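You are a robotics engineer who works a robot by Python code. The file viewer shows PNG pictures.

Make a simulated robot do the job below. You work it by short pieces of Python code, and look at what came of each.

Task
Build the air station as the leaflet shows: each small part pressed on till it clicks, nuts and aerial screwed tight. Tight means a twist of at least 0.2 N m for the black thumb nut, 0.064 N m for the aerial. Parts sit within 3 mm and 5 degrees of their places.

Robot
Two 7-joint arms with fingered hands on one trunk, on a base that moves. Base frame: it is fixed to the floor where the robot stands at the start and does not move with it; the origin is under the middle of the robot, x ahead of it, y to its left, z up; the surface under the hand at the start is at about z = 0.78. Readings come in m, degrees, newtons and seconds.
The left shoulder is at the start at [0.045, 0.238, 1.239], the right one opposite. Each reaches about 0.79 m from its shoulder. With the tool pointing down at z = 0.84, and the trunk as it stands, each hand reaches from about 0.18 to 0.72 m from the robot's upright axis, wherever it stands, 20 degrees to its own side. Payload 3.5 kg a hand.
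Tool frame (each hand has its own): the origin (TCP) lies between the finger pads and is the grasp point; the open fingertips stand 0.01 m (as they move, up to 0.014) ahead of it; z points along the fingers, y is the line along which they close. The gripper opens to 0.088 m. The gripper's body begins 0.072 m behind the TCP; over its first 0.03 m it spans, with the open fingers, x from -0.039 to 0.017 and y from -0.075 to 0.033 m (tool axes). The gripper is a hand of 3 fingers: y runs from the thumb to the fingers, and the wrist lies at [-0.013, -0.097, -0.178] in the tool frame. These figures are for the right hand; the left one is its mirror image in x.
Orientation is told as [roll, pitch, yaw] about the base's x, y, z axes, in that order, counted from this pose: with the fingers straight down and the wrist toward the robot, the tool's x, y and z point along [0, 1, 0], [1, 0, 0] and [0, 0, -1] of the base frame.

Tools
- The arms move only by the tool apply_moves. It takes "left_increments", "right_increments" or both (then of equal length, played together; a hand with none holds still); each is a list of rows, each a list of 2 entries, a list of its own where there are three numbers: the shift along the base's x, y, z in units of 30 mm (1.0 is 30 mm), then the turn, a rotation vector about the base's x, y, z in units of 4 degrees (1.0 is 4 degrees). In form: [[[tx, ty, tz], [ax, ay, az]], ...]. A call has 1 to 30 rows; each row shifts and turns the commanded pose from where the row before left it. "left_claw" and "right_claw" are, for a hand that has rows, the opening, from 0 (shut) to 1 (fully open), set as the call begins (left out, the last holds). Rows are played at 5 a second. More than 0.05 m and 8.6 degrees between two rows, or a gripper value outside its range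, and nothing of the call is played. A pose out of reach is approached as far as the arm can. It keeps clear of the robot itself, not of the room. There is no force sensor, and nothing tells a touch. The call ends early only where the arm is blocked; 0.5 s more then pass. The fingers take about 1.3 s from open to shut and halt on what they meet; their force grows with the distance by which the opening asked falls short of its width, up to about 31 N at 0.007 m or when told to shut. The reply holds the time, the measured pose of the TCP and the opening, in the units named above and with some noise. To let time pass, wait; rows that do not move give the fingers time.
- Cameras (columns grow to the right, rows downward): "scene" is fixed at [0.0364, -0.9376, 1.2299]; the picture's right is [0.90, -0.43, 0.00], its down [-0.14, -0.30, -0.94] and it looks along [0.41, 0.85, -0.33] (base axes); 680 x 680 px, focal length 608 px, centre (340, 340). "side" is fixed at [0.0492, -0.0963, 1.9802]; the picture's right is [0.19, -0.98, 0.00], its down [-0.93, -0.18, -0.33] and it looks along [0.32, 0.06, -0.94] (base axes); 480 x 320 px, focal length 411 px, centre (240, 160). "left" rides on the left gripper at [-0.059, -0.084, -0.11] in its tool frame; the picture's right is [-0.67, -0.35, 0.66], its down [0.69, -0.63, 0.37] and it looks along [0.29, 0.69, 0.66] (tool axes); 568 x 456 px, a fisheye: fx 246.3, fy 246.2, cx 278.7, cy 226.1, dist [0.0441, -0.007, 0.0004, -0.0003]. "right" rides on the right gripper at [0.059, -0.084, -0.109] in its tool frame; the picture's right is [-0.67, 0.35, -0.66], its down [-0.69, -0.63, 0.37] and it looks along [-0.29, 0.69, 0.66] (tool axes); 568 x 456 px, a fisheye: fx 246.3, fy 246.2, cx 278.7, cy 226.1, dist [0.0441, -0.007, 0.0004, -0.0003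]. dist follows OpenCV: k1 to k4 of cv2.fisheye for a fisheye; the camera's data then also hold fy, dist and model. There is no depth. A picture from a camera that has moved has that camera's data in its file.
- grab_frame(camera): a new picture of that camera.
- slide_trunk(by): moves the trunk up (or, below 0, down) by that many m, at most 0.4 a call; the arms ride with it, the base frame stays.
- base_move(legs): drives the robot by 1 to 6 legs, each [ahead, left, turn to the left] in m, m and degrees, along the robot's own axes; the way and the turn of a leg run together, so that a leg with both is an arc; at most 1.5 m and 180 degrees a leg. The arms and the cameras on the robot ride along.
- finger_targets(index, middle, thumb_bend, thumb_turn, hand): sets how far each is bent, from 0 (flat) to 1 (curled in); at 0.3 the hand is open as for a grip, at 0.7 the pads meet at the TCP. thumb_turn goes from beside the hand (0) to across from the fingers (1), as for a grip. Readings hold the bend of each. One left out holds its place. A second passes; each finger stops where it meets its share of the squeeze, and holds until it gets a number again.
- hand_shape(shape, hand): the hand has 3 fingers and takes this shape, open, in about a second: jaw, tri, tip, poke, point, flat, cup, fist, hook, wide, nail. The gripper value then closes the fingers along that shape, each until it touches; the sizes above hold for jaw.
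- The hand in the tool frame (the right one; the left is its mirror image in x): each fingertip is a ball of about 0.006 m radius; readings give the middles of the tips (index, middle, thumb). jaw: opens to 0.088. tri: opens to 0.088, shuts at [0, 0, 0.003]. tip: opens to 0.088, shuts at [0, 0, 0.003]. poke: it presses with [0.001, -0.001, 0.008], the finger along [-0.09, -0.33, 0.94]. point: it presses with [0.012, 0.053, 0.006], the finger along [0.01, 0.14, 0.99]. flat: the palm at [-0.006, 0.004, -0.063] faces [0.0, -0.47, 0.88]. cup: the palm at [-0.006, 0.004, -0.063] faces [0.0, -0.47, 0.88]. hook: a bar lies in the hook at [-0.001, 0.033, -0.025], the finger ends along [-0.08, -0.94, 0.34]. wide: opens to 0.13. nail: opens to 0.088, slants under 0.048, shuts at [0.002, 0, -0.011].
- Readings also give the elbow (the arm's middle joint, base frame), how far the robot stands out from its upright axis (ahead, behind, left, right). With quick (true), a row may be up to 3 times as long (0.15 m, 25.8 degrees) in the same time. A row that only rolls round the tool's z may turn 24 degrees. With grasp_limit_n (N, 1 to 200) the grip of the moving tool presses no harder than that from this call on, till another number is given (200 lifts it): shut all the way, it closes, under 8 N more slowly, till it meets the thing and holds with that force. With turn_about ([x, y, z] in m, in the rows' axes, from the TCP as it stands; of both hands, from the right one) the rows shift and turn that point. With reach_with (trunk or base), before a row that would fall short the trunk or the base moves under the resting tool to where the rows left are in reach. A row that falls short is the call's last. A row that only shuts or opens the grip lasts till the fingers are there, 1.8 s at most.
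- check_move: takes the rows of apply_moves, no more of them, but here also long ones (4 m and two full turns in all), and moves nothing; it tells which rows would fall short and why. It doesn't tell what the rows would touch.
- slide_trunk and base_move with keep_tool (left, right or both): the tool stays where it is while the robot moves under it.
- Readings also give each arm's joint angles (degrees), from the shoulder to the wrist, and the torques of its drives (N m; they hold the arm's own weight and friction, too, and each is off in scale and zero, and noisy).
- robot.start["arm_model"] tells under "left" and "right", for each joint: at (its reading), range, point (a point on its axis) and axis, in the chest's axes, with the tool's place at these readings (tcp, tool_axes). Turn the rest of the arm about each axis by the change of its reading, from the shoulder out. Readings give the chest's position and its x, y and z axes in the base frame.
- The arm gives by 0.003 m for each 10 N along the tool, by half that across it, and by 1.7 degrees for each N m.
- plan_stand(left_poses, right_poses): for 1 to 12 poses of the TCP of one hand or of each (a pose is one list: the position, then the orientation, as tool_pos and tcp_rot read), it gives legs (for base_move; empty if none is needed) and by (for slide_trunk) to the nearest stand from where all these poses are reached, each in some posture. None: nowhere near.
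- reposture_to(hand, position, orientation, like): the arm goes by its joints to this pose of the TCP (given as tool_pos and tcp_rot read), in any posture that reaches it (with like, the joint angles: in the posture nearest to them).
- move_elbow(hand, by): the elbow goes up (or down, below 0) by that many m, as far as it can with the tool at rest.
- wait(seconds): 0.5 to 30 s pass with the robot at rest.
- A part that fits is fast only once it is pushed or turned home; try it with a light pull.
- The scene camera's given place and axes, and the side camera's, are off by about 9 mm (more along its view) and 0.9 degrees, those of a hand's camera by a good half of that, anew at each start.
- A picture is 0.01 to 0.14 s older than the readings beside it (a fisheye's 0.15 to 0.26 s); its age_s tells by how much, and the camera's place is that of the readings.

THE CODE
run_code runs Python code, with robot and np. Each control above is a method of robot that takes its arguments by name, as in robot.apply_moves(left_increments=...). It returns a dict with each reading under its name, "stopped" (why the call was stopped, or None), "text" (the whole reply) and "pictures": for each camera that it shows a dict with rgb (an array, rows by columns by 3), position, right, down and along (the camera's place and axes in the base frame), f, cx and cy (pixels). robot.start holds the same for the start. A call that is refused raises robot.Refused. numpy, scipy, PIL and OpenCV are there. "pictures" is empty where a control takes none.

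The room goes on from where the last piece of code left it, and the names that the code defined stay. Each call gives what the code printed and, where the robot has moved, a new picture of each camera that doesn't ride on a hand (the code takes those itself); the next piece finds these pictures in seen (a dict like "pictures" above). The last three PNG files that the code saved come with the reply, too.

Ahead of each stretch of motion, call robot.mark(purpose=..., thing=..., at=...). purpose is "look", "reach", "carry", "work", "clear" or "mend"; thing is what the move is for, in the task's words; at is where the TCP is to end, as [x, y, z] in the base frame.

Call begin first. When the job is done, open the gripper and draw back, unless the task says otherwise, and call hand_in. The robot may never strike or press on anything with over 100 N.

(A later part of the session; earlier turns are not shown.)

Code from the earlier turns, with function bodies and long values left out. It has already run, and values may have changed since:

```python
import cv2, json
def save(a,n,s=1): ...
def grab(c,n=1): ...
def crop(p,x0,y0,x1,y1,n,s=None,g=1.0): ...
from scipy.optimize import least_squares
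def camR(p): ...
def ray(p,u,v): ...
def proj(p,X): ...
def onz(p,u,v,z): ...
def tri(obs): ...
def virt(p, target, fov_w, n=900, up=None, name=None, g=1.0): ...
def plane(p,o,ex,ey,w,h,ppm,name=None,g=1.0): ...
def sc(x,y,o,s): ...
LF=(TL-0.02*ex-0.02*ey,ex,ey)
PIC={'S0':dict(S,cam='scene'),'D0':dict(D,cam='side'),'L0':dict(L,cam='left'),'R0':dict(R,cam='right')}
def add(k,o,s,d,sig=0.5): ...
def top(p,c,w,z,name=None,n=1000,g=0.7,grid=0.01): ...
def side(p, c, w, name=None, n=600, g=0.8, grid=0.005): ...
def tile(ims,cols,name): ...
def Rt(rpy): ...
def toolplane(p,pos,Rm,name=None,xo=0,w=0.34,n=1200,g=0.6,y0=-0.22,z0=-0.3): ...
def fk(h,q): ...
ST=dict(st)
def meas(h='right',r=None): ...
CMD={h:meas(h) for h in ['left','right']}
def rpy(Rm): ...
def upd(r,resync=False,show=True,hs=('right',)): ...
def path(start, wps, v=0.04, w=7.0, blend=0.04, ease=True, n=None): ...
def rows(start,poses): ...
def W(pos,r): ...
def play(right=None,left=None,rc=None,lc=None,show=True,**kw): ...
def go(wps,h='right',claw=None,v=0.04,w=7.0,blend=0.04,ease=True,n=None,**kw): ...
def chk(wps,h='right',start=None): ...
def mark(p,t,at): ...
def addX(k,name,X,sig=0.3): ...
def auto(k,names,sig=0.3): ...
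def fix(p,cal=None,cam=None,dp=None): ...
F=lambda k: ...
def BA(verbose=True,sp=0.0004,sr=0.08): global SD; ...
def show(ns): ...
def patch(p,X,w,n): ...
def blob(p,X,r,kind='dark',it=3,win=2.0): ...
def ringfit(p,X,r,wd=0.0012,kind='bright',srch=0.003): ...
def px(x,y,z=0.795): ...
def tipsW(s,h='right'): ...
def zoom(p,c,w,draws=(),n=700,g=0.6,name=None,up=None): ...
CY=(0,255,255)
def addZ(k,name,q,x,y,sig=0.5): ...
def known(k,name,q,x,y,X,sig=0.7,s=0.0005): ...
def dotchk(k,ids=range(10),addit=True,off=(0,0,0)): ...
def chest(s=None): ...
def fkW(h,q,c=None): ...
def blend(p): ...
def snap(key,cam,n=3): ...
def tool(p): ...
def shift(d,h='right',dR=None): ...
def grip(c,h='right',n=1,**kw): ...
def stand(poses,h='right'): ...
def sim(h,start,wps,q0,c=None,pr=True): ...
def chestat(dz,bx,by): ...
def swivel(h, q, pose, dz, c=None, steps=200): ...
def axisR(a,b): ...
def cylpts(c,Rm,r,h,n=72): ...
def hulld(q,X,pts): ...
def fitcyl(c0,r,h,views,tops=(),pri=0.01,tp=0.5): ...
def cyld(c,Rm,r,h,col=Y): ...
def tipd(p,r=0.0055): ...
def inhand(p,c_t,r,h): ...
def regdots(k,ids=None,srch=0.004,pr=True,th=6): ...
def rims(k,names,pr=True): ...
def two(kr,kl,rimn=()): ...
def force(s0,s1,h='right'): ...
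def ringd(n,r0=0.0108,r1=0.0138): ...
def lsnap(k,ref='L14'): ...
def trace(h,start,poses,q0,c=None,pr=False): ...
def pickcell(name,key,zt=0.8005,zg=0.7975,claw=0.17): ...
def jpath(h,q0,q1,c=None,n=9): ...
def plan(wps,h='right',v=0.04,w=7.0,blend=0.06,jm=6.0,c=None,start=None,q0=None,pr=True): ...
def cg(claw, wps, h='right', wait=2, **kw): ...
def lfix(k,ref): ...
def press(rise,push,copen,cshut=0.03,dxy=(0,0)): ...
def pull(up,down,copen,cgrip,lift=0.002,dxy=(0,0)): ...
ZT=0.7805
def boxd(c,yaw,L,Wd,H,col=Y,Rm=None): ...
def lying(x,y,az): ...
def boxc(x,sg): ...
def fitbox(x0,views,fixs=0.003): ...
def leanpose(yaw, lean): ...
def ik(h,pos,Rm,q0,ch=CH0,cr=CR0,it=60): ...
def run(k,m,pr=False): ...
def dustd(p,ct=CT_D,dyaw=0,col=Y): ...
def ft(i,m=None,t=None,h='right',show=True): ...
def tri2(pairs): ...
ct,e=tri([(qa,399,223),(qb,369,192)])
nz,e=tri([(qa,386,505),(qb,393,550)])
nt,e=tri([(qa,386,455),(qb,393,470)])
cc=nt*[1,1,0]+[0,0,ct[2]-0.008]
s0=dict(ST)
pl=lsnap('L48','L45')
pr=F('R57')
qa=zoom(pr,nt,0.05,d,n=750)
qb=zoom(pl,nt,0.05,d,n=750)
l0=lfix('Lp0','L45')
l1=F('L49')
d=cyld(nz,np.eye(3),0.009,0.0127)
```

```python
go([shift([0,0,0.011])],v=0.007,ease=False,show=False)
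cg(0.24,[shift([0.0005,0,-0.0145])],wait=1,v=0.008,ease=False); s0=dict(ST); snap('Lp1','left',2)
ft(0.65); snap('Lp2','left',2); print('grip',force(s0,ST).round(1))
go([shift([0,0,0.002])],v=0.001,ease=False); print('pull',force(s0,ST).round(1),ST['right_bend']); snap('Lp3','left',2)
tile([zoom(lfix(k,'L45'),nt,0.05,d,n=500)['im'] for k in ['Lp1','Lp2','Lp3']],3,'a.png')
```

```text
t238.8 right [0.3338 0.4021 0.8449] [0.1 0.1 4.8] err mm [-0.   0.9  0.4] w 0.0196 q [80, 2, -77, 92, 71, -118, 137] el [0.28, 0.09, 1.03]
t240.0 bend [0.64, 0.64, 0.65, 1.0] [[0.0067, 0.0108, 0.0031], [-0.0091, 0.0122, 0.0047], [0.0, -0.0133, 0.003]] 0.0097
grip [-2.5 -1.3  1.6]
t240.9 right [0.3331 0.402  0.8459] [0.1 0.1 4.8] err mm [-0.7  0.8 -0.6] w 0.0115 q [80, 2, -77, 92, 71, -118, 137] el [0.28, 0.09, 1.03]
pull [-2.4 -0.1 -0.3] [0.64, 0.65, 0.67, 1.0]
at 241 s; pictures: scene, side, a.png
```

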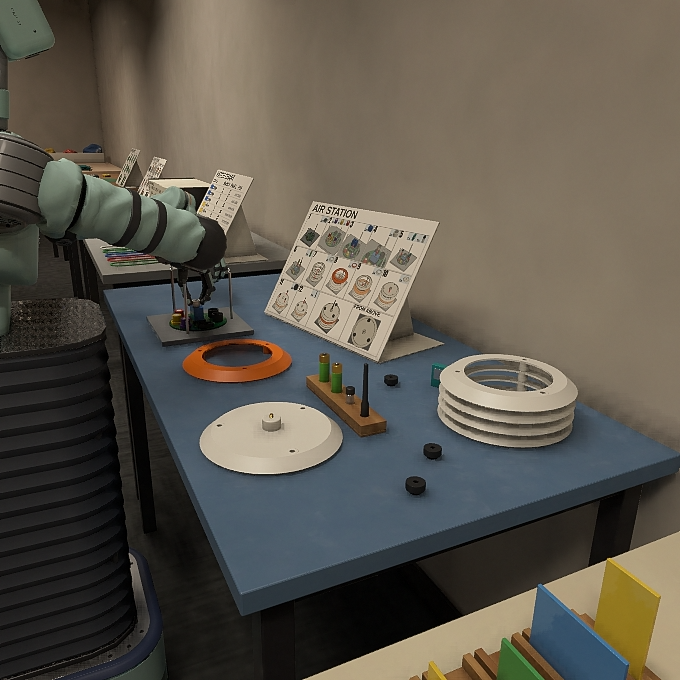

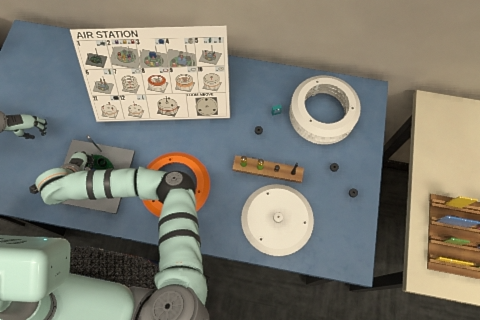

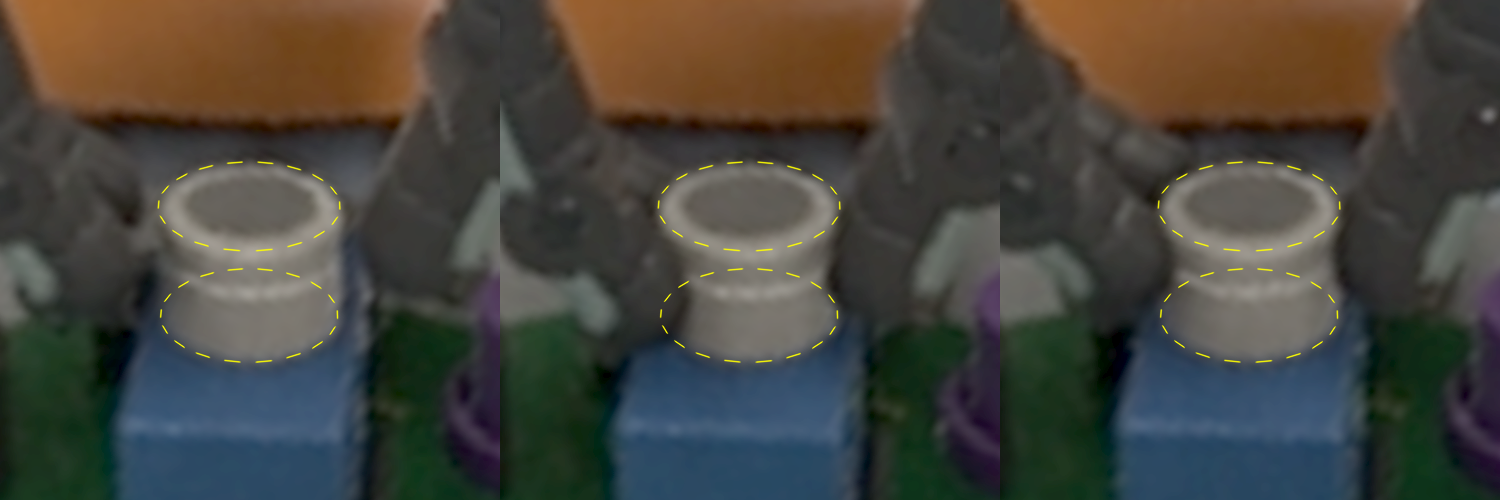

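```python
X=np.array([0.645,-0.108,0.80])
ks=[]
for k in PIC:
    p=F(k)
    if p.get('cam') in('right','left'):
        dd=np.linalg.norm(p['position']-X); u=proj(p,X)
        if 20<u[0]<548 and 20<u[1]<436 and np.dot(X-p['position'],p['along'])>0: ks.append((round(dd,3),k,u.round().tolist(),p['position'].round(2).tolist()))
ks.sort(); print(*ks[:14],sep='\n')
ims=[]
for _,k,_,_ in ks[:7]:
    im=zoom(F(k),X,0.08,n=380)['im']; cv2.putText(im,k,(5,20),0,0.7,(255,255,0),2); ims.append(im)
ims.append(zoom(F('S51'),X,0.08,n=380)['im'])
tile(ims,4,'a.png')
print(list(PIC.keys()))
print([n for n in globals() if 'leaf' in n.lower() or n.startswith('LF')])
```

```text
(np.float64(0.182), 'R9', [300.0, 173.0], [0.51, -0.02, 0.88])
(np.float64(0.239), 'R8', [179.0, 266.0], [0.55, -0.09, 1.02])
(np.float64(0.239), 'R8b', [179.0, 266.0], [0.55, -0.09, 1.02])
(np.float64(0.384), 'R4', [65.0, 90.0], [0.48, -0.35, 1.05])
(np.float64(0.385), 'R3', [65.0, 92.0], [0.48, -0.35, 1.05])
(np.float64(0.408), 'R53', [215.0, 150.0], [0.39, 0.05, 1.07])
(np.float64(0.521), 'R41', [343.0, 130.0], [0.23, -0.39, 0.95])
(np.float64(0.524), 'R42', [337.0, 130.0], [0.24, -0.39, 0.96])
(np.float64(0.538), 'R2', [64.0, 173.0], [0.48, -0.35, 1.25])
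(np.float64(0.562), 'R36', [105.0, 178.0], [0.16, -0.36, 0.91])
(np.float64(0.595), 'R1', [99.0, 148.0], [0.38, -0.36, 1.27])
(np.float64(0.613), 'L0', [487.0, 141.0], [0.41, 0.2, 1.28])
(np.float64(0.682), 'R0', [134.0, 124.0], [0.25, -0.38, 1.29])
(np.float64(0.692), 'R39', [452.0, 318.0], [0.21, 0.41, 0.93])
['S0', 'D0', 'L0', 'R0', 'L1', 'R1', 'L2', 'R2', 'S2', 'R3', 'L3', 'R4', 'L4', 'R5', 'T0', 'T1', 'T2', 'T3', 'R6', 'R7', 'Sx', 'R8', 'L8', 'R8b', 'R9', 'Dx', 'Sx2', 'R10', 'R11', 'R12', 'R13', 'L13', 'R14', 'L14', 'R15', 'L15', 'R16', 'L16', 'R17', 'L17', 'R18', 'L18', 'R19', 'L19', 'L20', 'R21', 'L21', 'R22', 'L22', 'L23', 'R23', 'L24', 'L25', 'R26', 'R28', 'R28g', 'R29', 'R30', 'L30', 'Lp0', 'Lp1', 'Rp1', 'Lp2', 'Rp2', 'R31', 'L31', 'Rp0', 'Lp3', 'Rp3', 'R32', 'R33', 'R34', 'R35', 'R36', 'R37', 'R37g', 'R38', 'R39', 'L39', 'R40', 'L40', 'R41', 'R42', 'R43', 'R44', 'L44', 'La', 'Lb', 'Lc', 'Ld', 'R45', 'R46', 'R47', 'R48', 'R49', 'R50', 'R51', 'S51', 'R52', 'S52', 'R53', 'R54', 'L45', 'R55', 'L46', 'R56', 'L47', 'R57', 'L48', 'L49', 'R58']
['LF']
at 241 s; pictures: a.png
```

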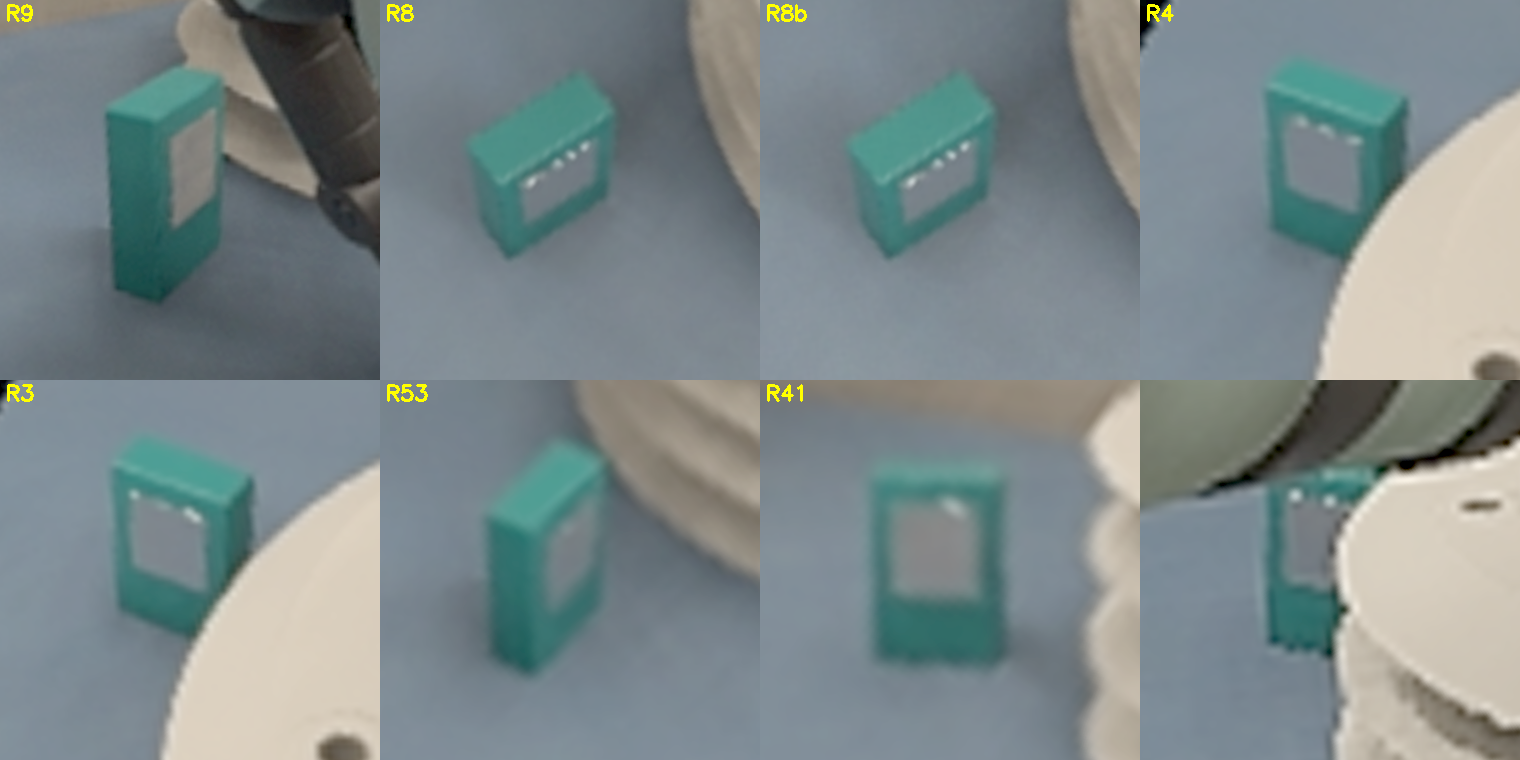

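```python
print(type(LF), LF if not hasattr(LF,'shape') or LF.size<50 else LF.shape)
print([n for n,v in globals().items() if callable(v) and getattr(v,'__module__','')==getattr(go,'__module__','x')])
Xl=np.array([0.60,0.15,0.97])
ks=[]
for k in PIC:
    p=F(k)
    if p.get('cam') in('right','left'):
        dd=np.linalg.norm(p['position']-Xl); u=proj(p,Xl)
        if 20<u[0]<548 and 20<u[1]<436 and np.dot(Xl-p['position'],p['along'])>0: ks.append((round(float(dd),3),k,u.round().tolist(),p['position'].round(2).tolist()))
ks.sort(); print(*ks[:14],sep='\n')
tile([PIC[k]['rgb'] for k in ['L3','L4','R5','R6']],2,'a.png')
```

```text
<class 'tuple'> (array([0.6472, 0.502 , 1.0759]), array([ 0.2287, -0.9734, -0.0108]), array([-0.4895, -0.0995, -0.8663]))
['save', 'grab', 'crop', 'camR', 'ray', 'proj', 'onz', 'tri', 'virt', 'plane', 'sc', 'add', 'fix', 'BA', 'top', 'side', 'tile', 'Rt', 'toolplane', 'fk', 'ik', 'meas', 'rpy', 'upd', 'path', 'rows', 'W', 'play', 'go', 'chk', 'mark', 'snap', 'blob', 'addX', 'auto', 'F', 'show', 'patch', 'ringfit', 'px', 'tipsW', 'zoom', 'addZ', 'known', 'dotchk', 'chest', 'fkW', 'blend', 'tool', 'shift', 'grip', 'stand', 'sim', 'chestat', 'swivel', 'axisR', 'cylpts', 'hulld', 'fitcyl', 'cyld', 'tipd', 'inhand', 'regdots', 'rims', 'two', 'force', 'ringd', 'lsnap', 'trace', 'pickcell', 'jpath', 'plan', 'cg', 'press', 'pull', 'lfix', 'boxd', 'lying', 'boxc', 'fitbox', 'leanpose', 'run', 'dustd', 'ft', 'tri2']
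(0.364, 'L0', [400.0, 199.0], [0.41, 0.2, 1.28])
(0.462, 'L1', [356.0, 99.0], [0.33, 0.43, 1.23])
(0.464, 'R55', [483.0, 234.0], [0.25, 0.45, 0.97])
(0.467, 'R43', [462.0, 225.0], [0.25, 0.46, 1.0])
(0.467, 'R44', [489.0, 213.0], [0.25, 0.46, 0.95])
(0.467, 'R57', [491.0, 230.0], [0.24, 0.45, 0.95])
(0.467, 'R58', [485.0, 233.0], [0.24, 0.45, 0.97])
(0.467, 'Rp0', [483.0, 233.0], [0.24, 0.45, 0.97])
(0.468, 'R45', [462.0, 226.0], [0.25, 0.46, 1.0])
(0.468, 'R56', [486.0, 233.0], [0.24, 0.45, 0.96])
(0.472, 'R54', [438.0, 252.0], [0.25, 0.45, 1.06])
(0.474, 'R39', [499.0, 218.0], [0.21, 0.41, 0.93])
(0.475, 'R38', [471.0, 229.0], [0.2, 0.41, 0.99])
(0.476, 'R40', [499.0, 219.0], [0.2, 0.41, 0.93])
at 241 s; pictures: a.png
```

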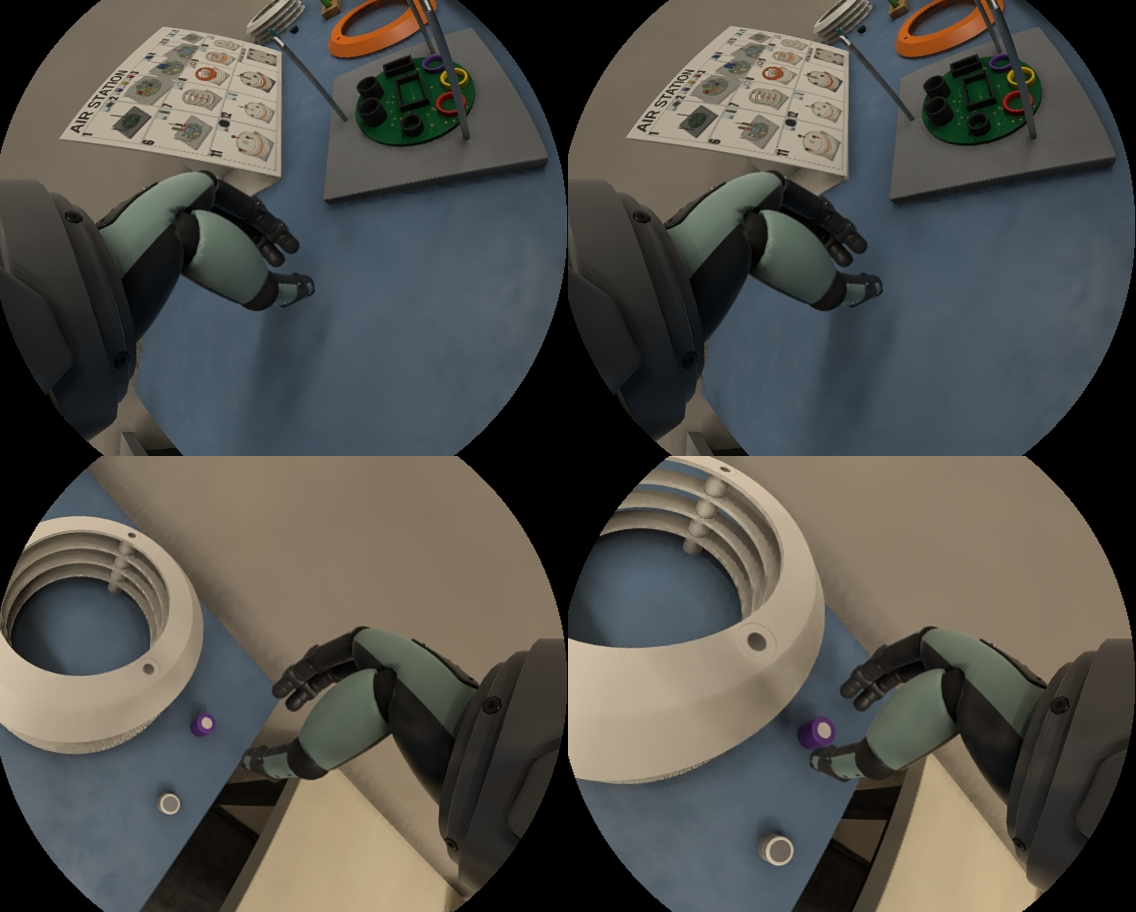

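```python
o,ex,ey=LF
def lp(u,v): return o+ex*u+ey*v
ims=[]
X6=lp(0.05,0.20); X5=lp(0.37,0.10)
for k in ['L45','R54','L1','R45']:
    im=zoom(F(k),X6,0.13,n=400,g=0.9)['im']; cv2.putText(im,k,(5,20),0,0.7,(255,0,0),2); ims.append(im)
for k in ['S2','L0','L1','L45']:
    im=zoom(F(k),X5,0.13,n=400,g=0.9)['im']; cv2.putText(im,k,(5,20),0,0.7,(255,0,0),2); ims.append(im)
tile(ims,4,'a.png')
```

```text
at 241 s; pictures: a.png
```

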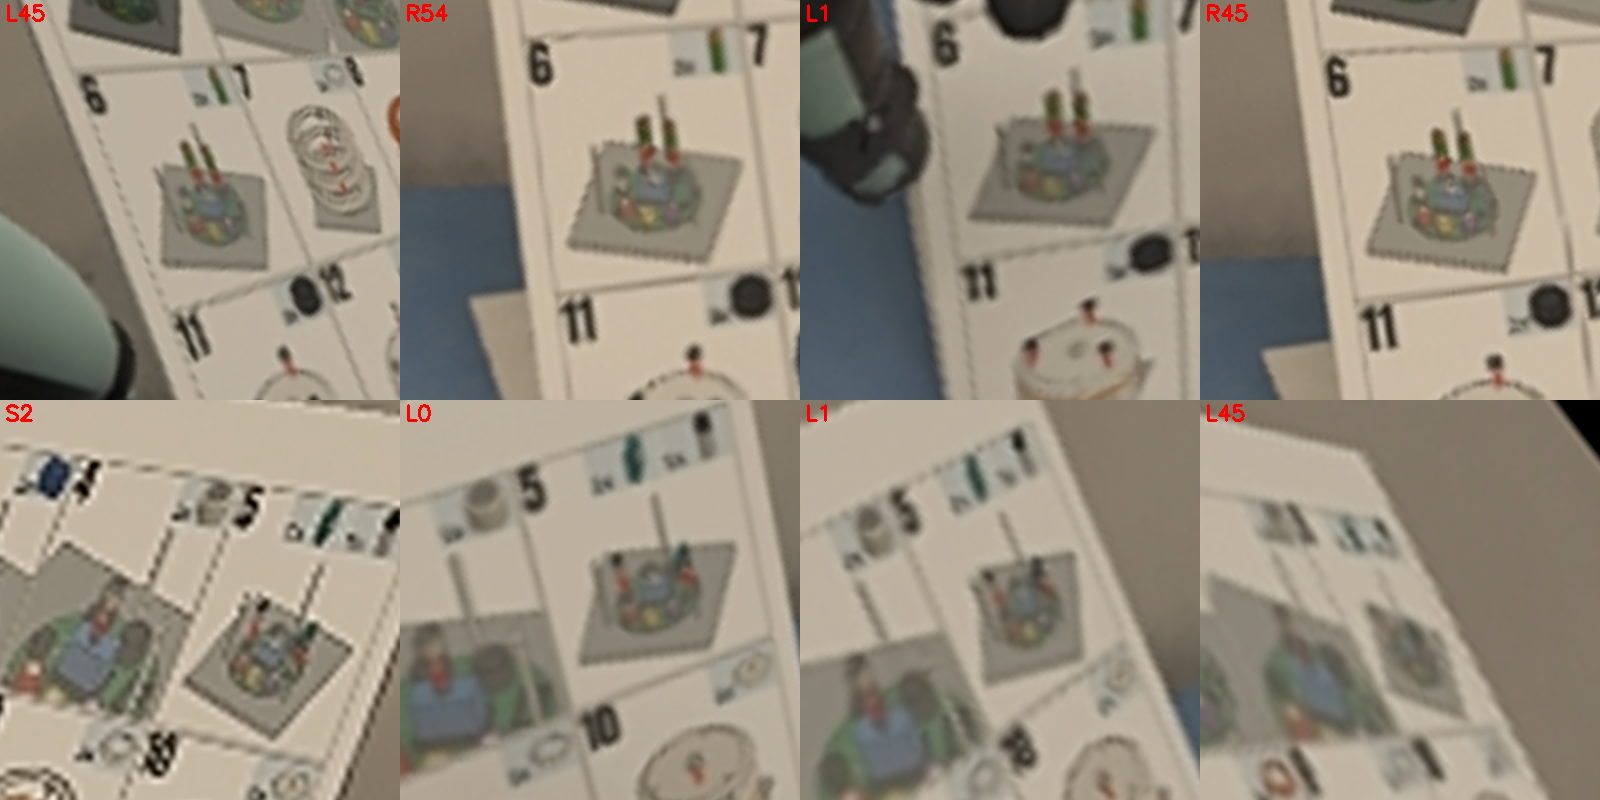

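```python
X=np.array([0.645,-0.108,0.80])
q9=zoom(F('R9'),X,0.08,n=380); q8=zoom(F('R8'),X,0.08,n=380); q4=zoom(F('R4'),X,0.08,n=380); q53=zoom(F('R53'),X,0.08,n=380)
views=[(q9,np.array([(107,106),(180,67),(222,75),(221,250),(161,302),(113,290)],float),1.5),
(q8,np.array([(468-380,143),(582-380,71),(615-380,108),(609-380,196),(511-380,260),(479-380,216)],float),1.5),
(q4,np.array([(1266-1140,80),(1293-1140,58),(1410-1140,96),(1272-1140,232)],float),2.5),
(q53,np.array([(486-380,513-380),(565-380,440-380),(608-380,458-380),(603-380,592-380),(531-380,676-380),(492-380,657-380)],float),4)]
def bx(x): 
    c,s=np.cos(x[2]),np.sin(x[2]); return np.array([[x[0]+a*x[3]/2*c-b*x[4]/2*s,x[1]+a*x[3]/2*s+b*x[4]/2*c,ZT+z*x[5]] for a in(-1,1) for b in(-1,1) for z in (0,1)])
def res(x):
    C=bx(x); out=[]
    for i,(q,pts,s) in enumerate(views):
        U=proj(q,C)+x[6+2*i:8+2*i]
        for pt in pts: j=np.argmin(np.linalg.norm(U-pt,axis=1)); out+=list((U[j]-pt)/s)
    return np.array(out+list(x[6:]/4))
s=least_squares(res,[0.645,-0.108,np.radians(-56),0.028,0.012,0.04]+[0]*8,x_scale=[.001,.001,.02,.001,.001,.001]+[1]*8)
print(s.x[:6],np.degrees(s.x[2]),s.x[6:],s.cost); RAD=s.x[:6].copy()
```

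```text
[ 0.6491 -0.1044 -1.1314  0.0271  0.0111  0.0415] -64.82365425397082 [ 4.0494  1.5043 -6.1601 -2.9823  0.5779 -2.409   2.4232 -2.5047] 34.5485056871069
at 241 s; pictures: none, as the robot has not moved
```

```python
d=boxd((RAD[0],RAD[1],ZT),np.degrees(RAD[2]),*RAD[3:])
tile([zoom(F(k),X,0.08,d,n=380)['im'] for k in ['R9','R8','R4','R53']],4,'a.png')
print(s.fun.round(1))
yr=28
Pa=plan([W((0.336,0.40,0.945),[0,0,5]),W((0.54,0.06,0.965),[0,0,10])]); qa_=plan.q
Pb=plan([W((0.645,-0.106,0.88),[0,0,yr])],start=Pa[-1],q0=qa_); 
Pc=plan([W((0.645,-0.106,0.812),[0,0,yr])],start=Pb[-1],q0=plan.q)
Pd=plan([W((0.645,-0.106,0.90),[0,0,yr]),W((0.50,0.10,0.97),[0,0,55]),W((0.341,0.351,0.965),[0,0,90])],start=Pc[-1],q0=plan.q)
Pe=plan([W((0.341,0.351,0.83),[0,0,90])],start=Pd[-1],q0=plan.q)
print([j['range'] for j in robot.start['arm_model']['right']['joints']] if 'joints' in robot.start['arm_model']['right'] else robot.start['arm_model']['right'])
```

```text
[-0.7  1.2 -1.1 -0.1  1.2  0.3 -0.  -2.8 -1.2  1.6  1.4 -0.3 -0.1 -2.2  0.4 -0.9  0.2  1.4 -0.8 -0.6 -1.2 -0.8  2.   3.4  0.3  1.3  0.7 -1.  -0.7
  0.1 -0.4  0.   0.1 -1.3 -1.1 -0.5 -0.7 -0.5  0.   2.9  1.   0.1  0.  -0.1  1.   0.4 -1.5 -0.7  0.1 -0.6  0.6 -0.6]
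rows 18 q2 max 52 q range [66, 2, -77, 92, 71, -129, 67] [87, 52, -42, 110, 87, -91, 140] end [66, 52, -42, 96, 80, -91, 67] ikerr 0.0000 elbow z min 1.04 end el [ 0.25 -0.16  1.07]
rows 21 q2 max 52 q range [62, 39, -42, 22, 80, -91, -25] [75, 52, -29, 96, 96, -70, 67] end [75, 39, -29, 22, 96, -70, -25] ikerr 0.0001 elbow z min 1.06 end el [ 0.29 -0.1   1.08]
rows 10 q2 max 39 q range [75, 33, -51, 6, 96, -70, -42] [78, 39, -29, 22, 120, -59, -25] end [76, 33, -51, 6, 120, -59, -42] ikerr 0.0129 elbow z min 1.06 end el [ 0.28 -0.09  1.06]
rows 32 q2 max 65 q range [76, 33, -84, 6, 111, -62, -42] [102, 65, -51, 105, 137, -49, 10] end [102, 34, -83, 102, 111, -50, 9] ikerr 0.0102 elbow z min 1.07 end el [ 0.31 -0.03  1.19]
rows 6 q2 max 34 q range [88, 27, -90, 94, 94, -50, 5] [102, 34, -83, 102, 111, -40, 9] end [88, 27, -90, 94, 94, -40, 5] ikerr 0.0000 elbow z min 1.10 end el [ 0.31 -0.01  1.1 ]
{'at': [-18.8, 83.02, 51.17, 124.74, 117.9, -101.29, 56.67], 'range': [[-66.0, 170.0], [-23.0, 147.0], [-147.0, 147.0], [2.0, 144.0], [-164.0, 164.0], [-164.0, 164.0], [-172.0, 172.0]], 'point': [[0.0379, -0.1723, 0.0012], [0.0315, -0.2394, 0.0022], [0.0196, -0.3285, -0.0068], [0.0155, -0.5411, -0.0122], [0.0946, -0.5283, 0.0406], [0.2404, -0.4454, 0.1388], [0.2762, -0.4454, 0.097]], 'axis': [[-0.0005, -0.9552, 0.2961], [-0.9472, 0.0954, 0.3063], [-0.1318, -0.9862, -0.1002], [-0.5544, -0.0105, 0.8322], [0.7504, 0.4261, 0.5053], [0.8754, -0.4749, 0.0903], [0.6497, -0.0002, -0.7602]], 'slides': [False, False, False, False, False, False, False], 'tcp': [0.3481, -0.4328, -0.0327], 'tool_axes': [[-0.0009, 1.0, -0.001], [0.9981, 0.001, 0.0614], [0.0614, -0.001, -0.9981]]}
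at 241 s; pictures: a.png
```

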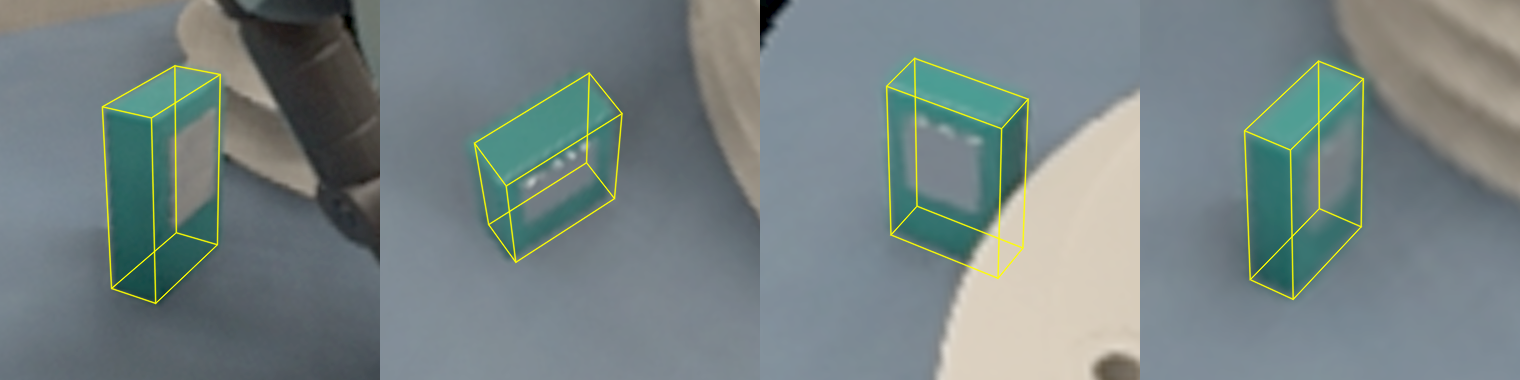

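```python
c0=chest(ST); q0=ST['right_joint angles']
CEN=np.array([0.336,0.400]); SC=np.array([0.673,-0.249])
def az(c,a,r,z): return (c[0]+r*np.cos(np.radians(a)),c[1]+r*np.sin(np.radians(a)),z)
T_={'radio':((0.649,-0.104,0.812),25),'radioP':((0.341,0.351,0.83),90),'probe':((0.452,-0.138,0.822),30),'probeP':((0.34,0.448,0.83),60),'b2P':((0.3765,0.381,0.85),90),'b1P':((0.376,0.419,0.85),55),
'lv209out':(az(SC,209,0.085,0.795),29),'lv89out':(az(SC,89,0.085,0.795),-91),'lv209outT':(az(SC,209,0.085,0.87),29),'P300out':(az(CEN,300,0.085,0.81),120),'P300outH':(az(CEN,300,0.085,0.96),120),'P180out':(az(CEN,180,0.085,0.81),0),'P60in':(az(CEN,60,0.085,0.81),60),'lv329in':(az(SC,329,0.085,0.795),-31),'lv89in':(az(SC,89,0.085,0.795),89),
'nut3':((0.4287,-0.37,0.79),0),'nut2':((0.498,-0.306,0.79),0),'roof':((0.31,-0.165,0.81),0)}
for b in [(0.04,-0.09),(0.04,-0.13),(0.04,-0.17)]:
    c1=(c0[0]+[b[0],b[1],0],c0[1]); print('base shift',b)
    hub=W((0.45,0.0,0.97),[0,0,20]); st=(CMD['right'][0]+[b[0],b[1],0],CMD['right'][1])
    P=plan([hub],c=c1,start=st,q0=q0,pr=False); qh=plan.q
    for n_,(p_,y_) in T_.items():
        P=plan([W((p_[0],p_[1],0.96),[0,0,y_]),W(p_,[0,0,y_])],c=c1,start=hub,q0=qh,pr=False); print('  %-10s err %.3f'%(n_,plan.err),plan.q.round().astype(int).tolist())
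```

```text
base shift (0.04, -0.09)
  radio      err 0.000 [62, 43, -47, 56, 86, -55, 7]
  radioP     err 0.000 [70, 7, -67, 86, 80, -69, 14]
  probe      err 0.000 [36, 77, -45, 112, 75, -47, 29]
  probeP     err 0.000 [85, -10, -78, 67, 63, -64, 60]
  b2P        err 0.000 [75, 1, -63, 72, 86, -69, 6]
  b1P        err 0.000 [82, -5, -73, 72, 63, -71, 62]
  lv209out   err 0.000 [53, 54, -36, 42, 112, -62, -33]
  lv89out    err 0.038 [82, 16, -59, 5, 61, -90, 130]
  lv209outT  err 0.000 [55, 62, -36, 53, 113, -68, -21]
  P300out    err 0.000 [71, 2, -59, 63, 108, -83, -34]
  P300outH   err 0.000 [85, 8, -54, 74, 122, -92, -17]
  P180out    err 0.000 [101, -23, -96, 75, 88, -107, 160]
  P60in      err 0.000 [89, -19, -81, 44, 72, -51, 43]
  lv329in    err 0.078 [74, 32, -92, 5, 108, -39, 38]
  lv89in     err 0.076 [72, 24, 52, 18, 39, -105, -78]
  nut3       err 0.000 [29, 93, -56, 91, 86, -19, 22]
  nut2       err 0.000 [35, 79, -47, 88, 74, -38, 37]
  roof       err 0.011 [-66, 136, 23, 136, 10, -54, 147]
base shift (0.04, -0.13)
  radio      err 0.000 [63, 40, -48, 58, 81, -56, 14]
  radioP     err 0.000 [72, -1, -66, 76, 80, -68, 12]
  probe      err 0.000 [38, 71, -45, 114, 69, -54, 38]
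  probeP     err 0.000 [92, -19, -82, 51, 71, -55, 55]
  b2P        err 0.000 [80, -7, -63, 60, 87, -66, 2]
  b1P        err 0.000 [89, -13, -76, 58, 68, -63, 58]
  lv209out   err 0.000 [51, 54, -36, 53, 105, -59, -22]
  lv89out    err 0.040 [83, 13, -59, 5, 62, -92, 134]
  lv209outT  err 0.000 [54, 62, -36, 62, 107, -66, -12]
  P300out    err 0.000 [74, -6, -58, 50, 108, -81, -38]
  P300outH   err 0.000 [88, 0, -52, 63, 120, -93, -19]
  P180out    err 0.038 [100, -23, -94, 69, 85, -105, 156]
  P60in      err 0.027 [91, -23, -83, 36, 74, -45, 42]
  lv329in    err 0.064 [76, 28, -93, 4, 104, -41, 43]
  lv89in     err 0.068 [73, 21, 52, 17, 37, -102, -76]
  nut3       err 0.000 [26, 92, -50, 99, 67, -25, 44]
  nut2       err 0.000 [35, 77, -46, 94, 66, -44, 49]
  roof       err 0.034 [-10, 31, -1, 142, 48, -98, 53]
base shift (0.04, -0.17)
  radio      err 0.000 [64, 37, -49, 59, 76, -57, 20]
  radioP     err 0.000 [78, -8, -68, 64, 83, -63, 8]
  probe      err 0.000 [40, 66, -46, 116, 65, -61, 46]
  probeP     err 0.031 [94, -23, -82, 43, 71, -50, 52]
  b2P        err 0.000 [87, -16, -66, 43, 95, -59, -6]
  b1P        err 0.001 [102, -23, -90, 38, 87, -49, 51]
  lv209out   err 0.000 [50, 53, -37, 60, 98, -57, -13]
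  lv89out    err 0.043 [84, 10, -59, 6, 62, -95, 138]
  lv209outT  err 0.000 [53, 60, -37, 69, 101, -65, -3]
  P300out    err 0.000 [83, -17, -60, 29, 116, -77, -49]
  P300outH   err 0.000 [92, -9, -49, 49, 118, -93, -24]
  P180out    err 0.070 [105, -23, -97, 67, 86, -93, 152]
  P60in      err 0.063 [91, -23, -81, 36, 67, -42, 45]
  lv329in    err 0.056 [78, 26, -98, 6, 105, -42, 50]
  lv89in     err 0.062 [78, 22, 50, 5, 34, -93, -78]
  nut3       err 0.000 [24, 89, -46, 105, 57, -33, 57]
  nut2       err 0.000 [35, 74, -46, 99, 60, -50, 58]
  roof       err 0.042 [-9, 5, -1, 144, 39, -109, 37]
at 241 s; pictures: none, as the robot has not moved
```

```python
mark('clear','white cap',(0.334,0.401,0.93))
cg(0.3,[shift([0,0,0.03])],wait=1,v=0.015,ease=False,show=False)
mark('reach','radio module',(0.649,-0.104,0.812))
P=plan([W((0.336,0.40,0.95),[0,0,5]),W((0.535,0.16,0.965),[0,0,12])]); play(right=P)
r=upd(robot.base_move(legs=[[0.04,-0.09,0]],keep_tool='left'),resync=True,hs=('right','left')); print(ST['chest position'])
p=snap('R59','right',8); pl=snap('L50','left')
tile([zoom(p,lp(0.37,0.09),0.13,n=700,g=0.9)['im'],p['rgb']],2,'a.png') if False else None
save(zoom(p,lp(0.37,0.09),0.13,n=900,g=0.9)['im'],'a.png'); tile([p['rgb'],pl['rgb']],2,'b.png')
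```

```text
rows 16 q2 max 40 q range [73, 3, -74, 93, 76, -129, 76] [88, 40, -47, 104, 87, -97, 141] end [73, 40, -47, 93, 76, -97, 76] ikerr 0.0001 elbow z min 1.05 end el [ 0.28 -0.1   1.07]
t246.5 right [0.5348 0.1617 0.9648] [ 0.2  0.1 11.9] err mm [-0.2  1.7 -0.2] w 0.0269 q [73, 40, -47, 93, 77, -98, 77] el [0.28, -0.1, 1.07]
t249.2 right [0.5741 0.0727 0.9652] [ 0.1  0.1 11.9] err mm [0. 0. 0.] w 0.0269 q [73, 39, -47, 93, 77, -98, 77] el [0.32, -0.19, 1.07]
t249.2 left [0.4118 0.5771 0.8512] [ -0.3  -0.1 -50.2] err mm [0. 0. 0.] w 0.0173 q [8, 63, 7, 98, 115, -85, -21] el [0.07, 0.66, 1.0]
[-0.0069, 0.158, 1.1389]
at 249 s; pictures: scene, side, a.png, b.png
```

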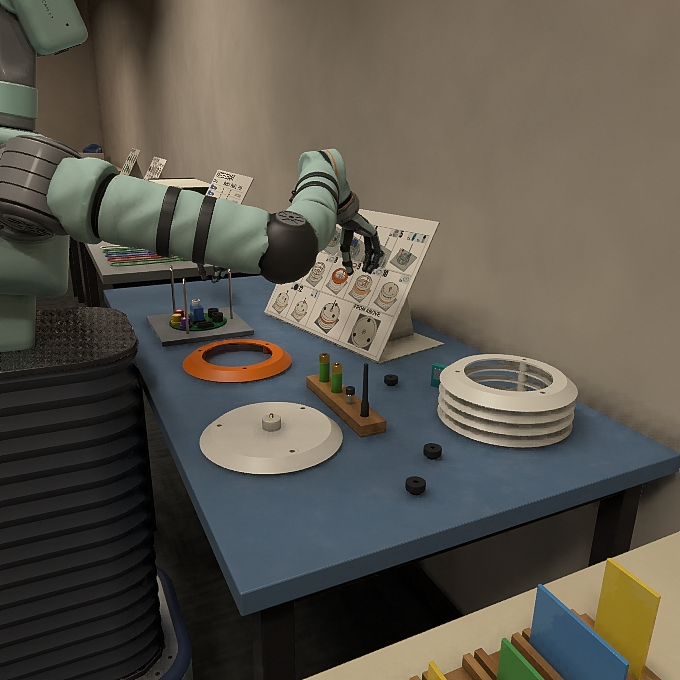

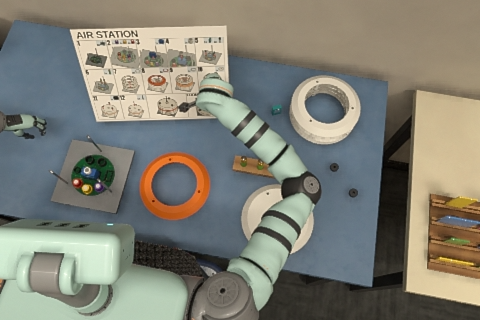

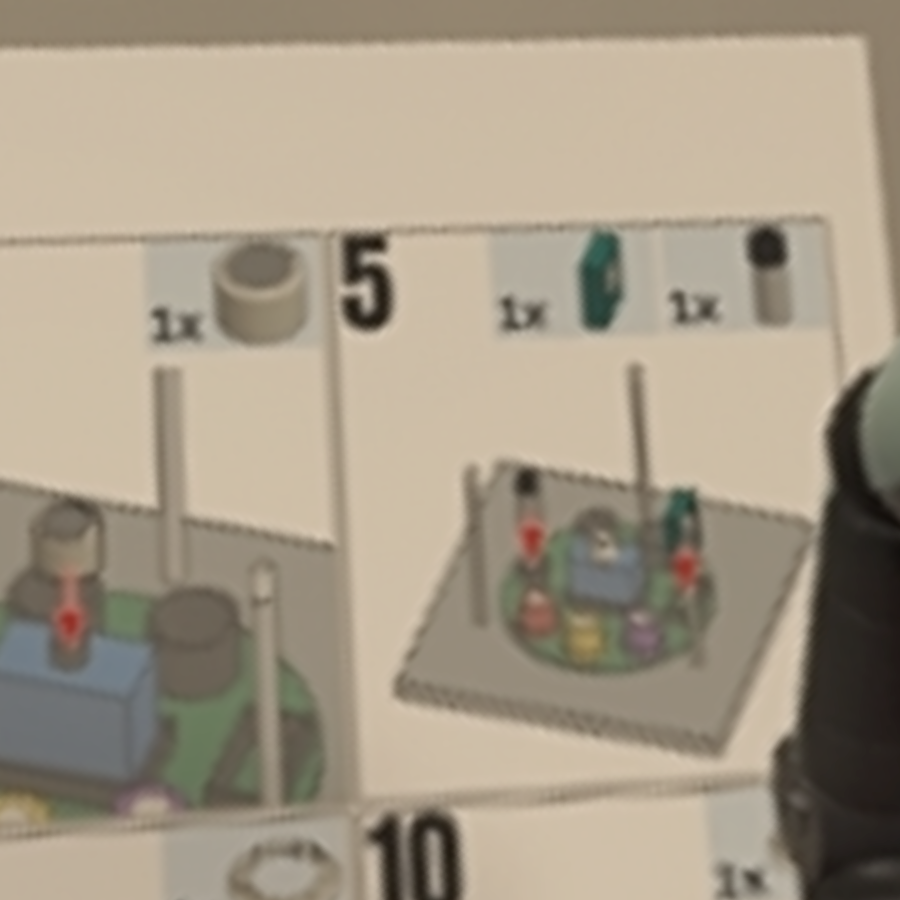

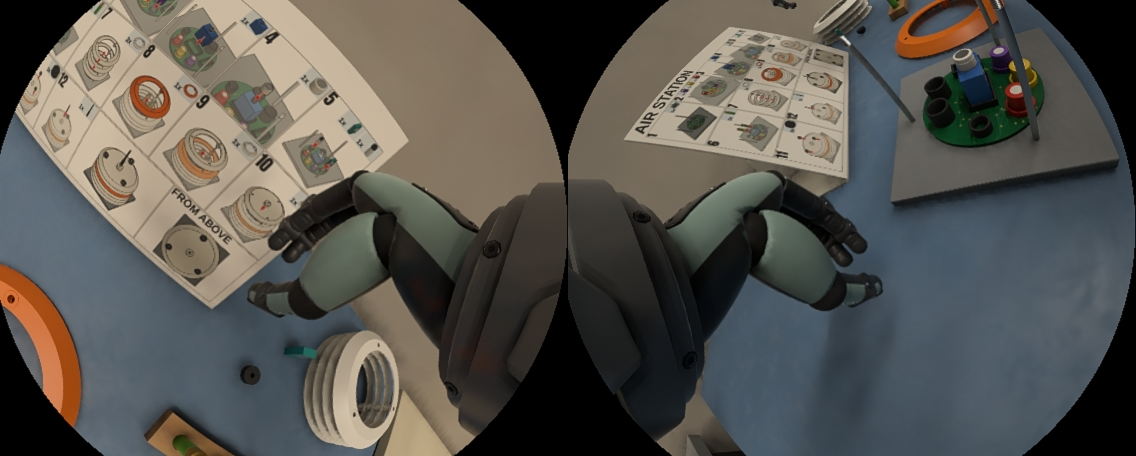

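```python
p=F('R59')
save(plane(p,o+ex*0.0+ey*0.04,ex,ey,0.43,0.31,3600,g=0.9),'a.png')
d=boxd((RAD[0],RAD[1],ZT),np.degrees(RAD[2]),*RAD[3:])
auto('R59',['wh1','wh2','wh3','nut1']); regdots('L50',pr=False); BA(sp=0.0006,verbose=False)
save(zoom(F('R59'),X,0.08,d,n=600)['im'],'b.png')
```

```text
R59 wh1 [-0.2 -1.6]; wh2 [-1.3 -2.3]; wh3 [-1.1 -1.8]; nut1 [-1.  0.]
at 249 s; pictures: a.png, b.png
```

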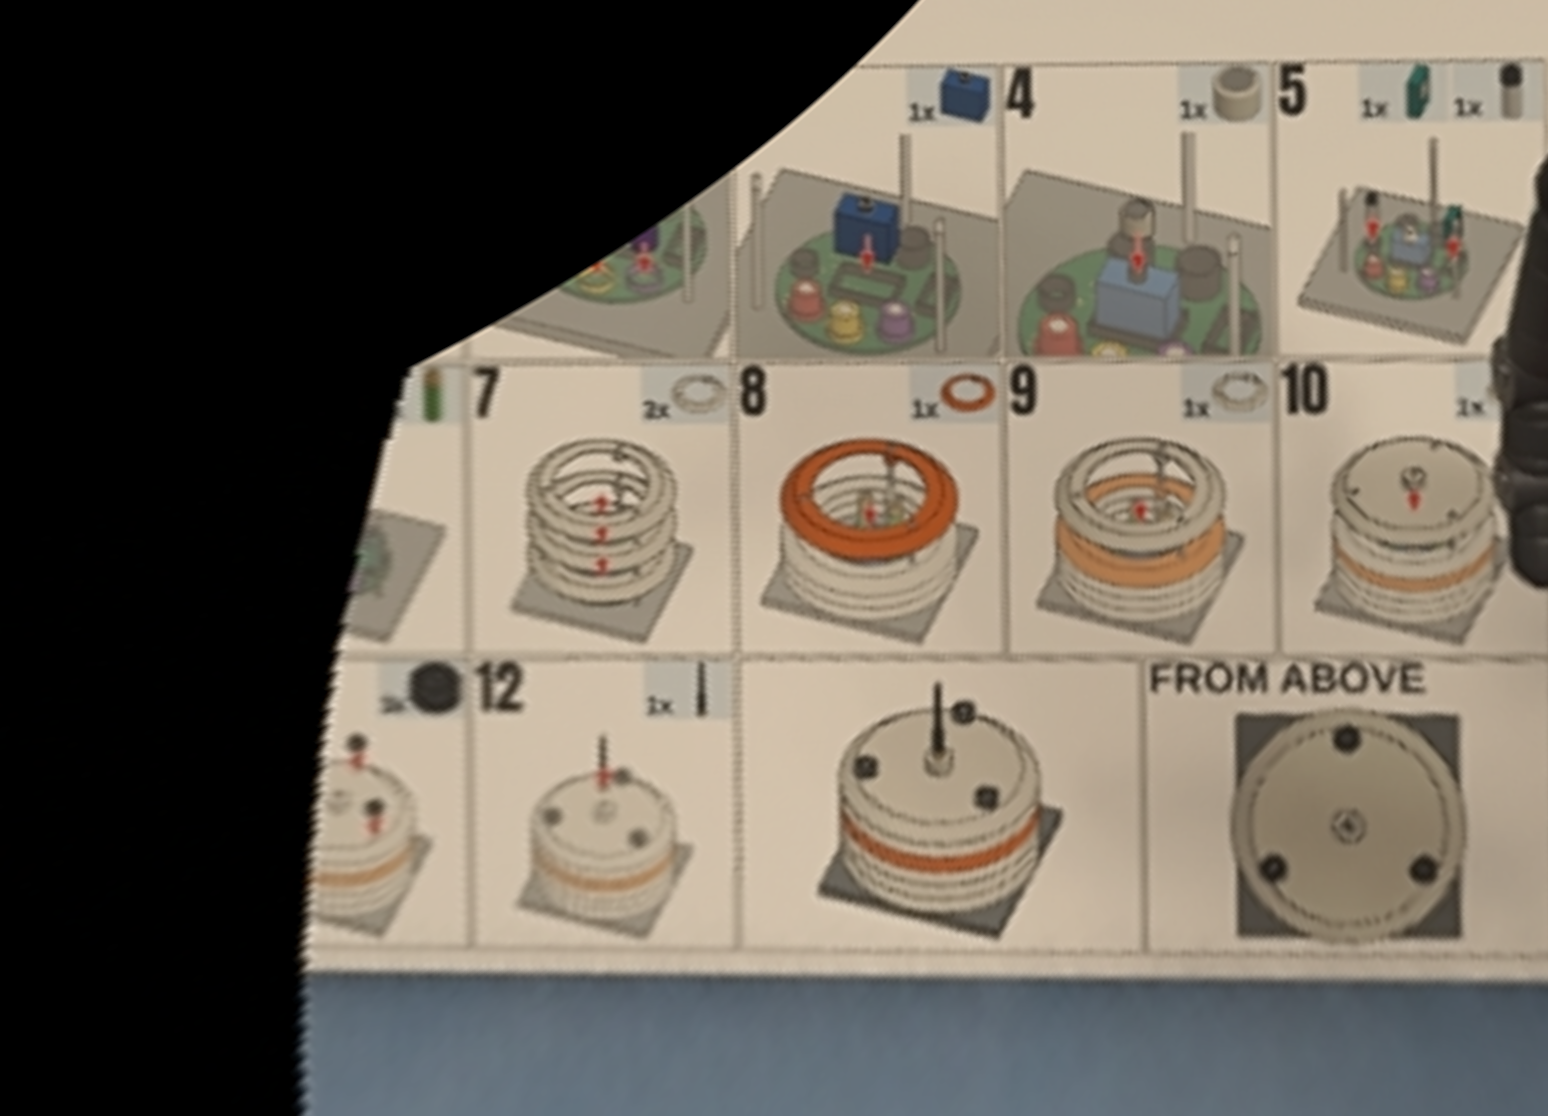

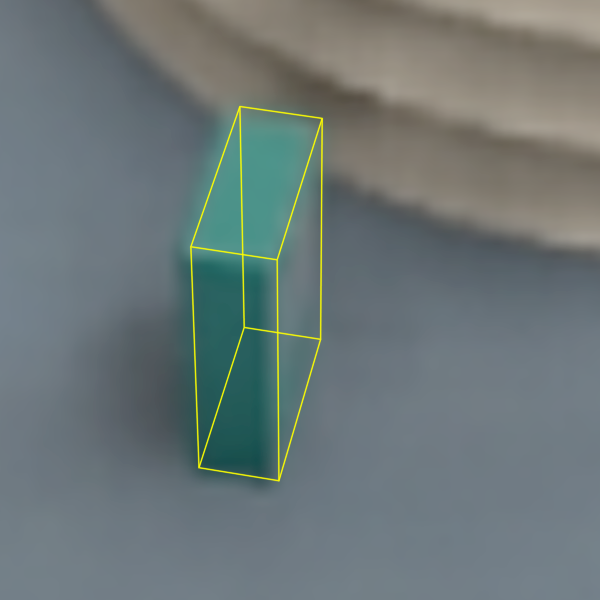

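```python
Rr=Rt([0,0,26]); rc=np.array([0.650,-0.1038])
tgt=np.array([*rc,0.845])-Rr@np.array([-0.001,-0.0005,0])
P=plan([W((0.64,-0.085,0.92),Rr),W(tgt,Rr)],v=0.035,blend=0.04); play(right=P)
p=snap('R60','right'); auto('R60',['wh3']); BA(sp=0.0006,verbose=False); p=F('R60'); t,Rm=tool(p); print(t)
d=boxd((*rc,ZT),-64,0.028,0.012,0.0405)
q60=zoom(p,np.array([*rc,0.812]),0.09,d+tipd(p),n=900,name='a.png'); save(p['rgb'],'b.png')
```

```text
rows 15 q2 max 47 q range [61, 39, -47, 59, 76, -98, 8] [73, 47, -37, 93, 85, -65, 77] end [61, 42, -37, 59, 83, -65, 8] ikerr 0.0001 elbow z min 1.03 end el [ 0.29 -0.22  1.03]
t252.6 right [ 0.6503 -0.1026  0.8457] [ 0.   0.2 26. ] err mm [0.3 0.1 0.7] w 0.0269 q [60, 43, -36, 60, 83, -66, 9] el [0.29, -0.22, 1.03]
R60 wh3 [-6.6 -4.2]
[ 0.6508 -0.1022  0.8453]
at 253 s; pictures: scene, side, a.png, b.png
```

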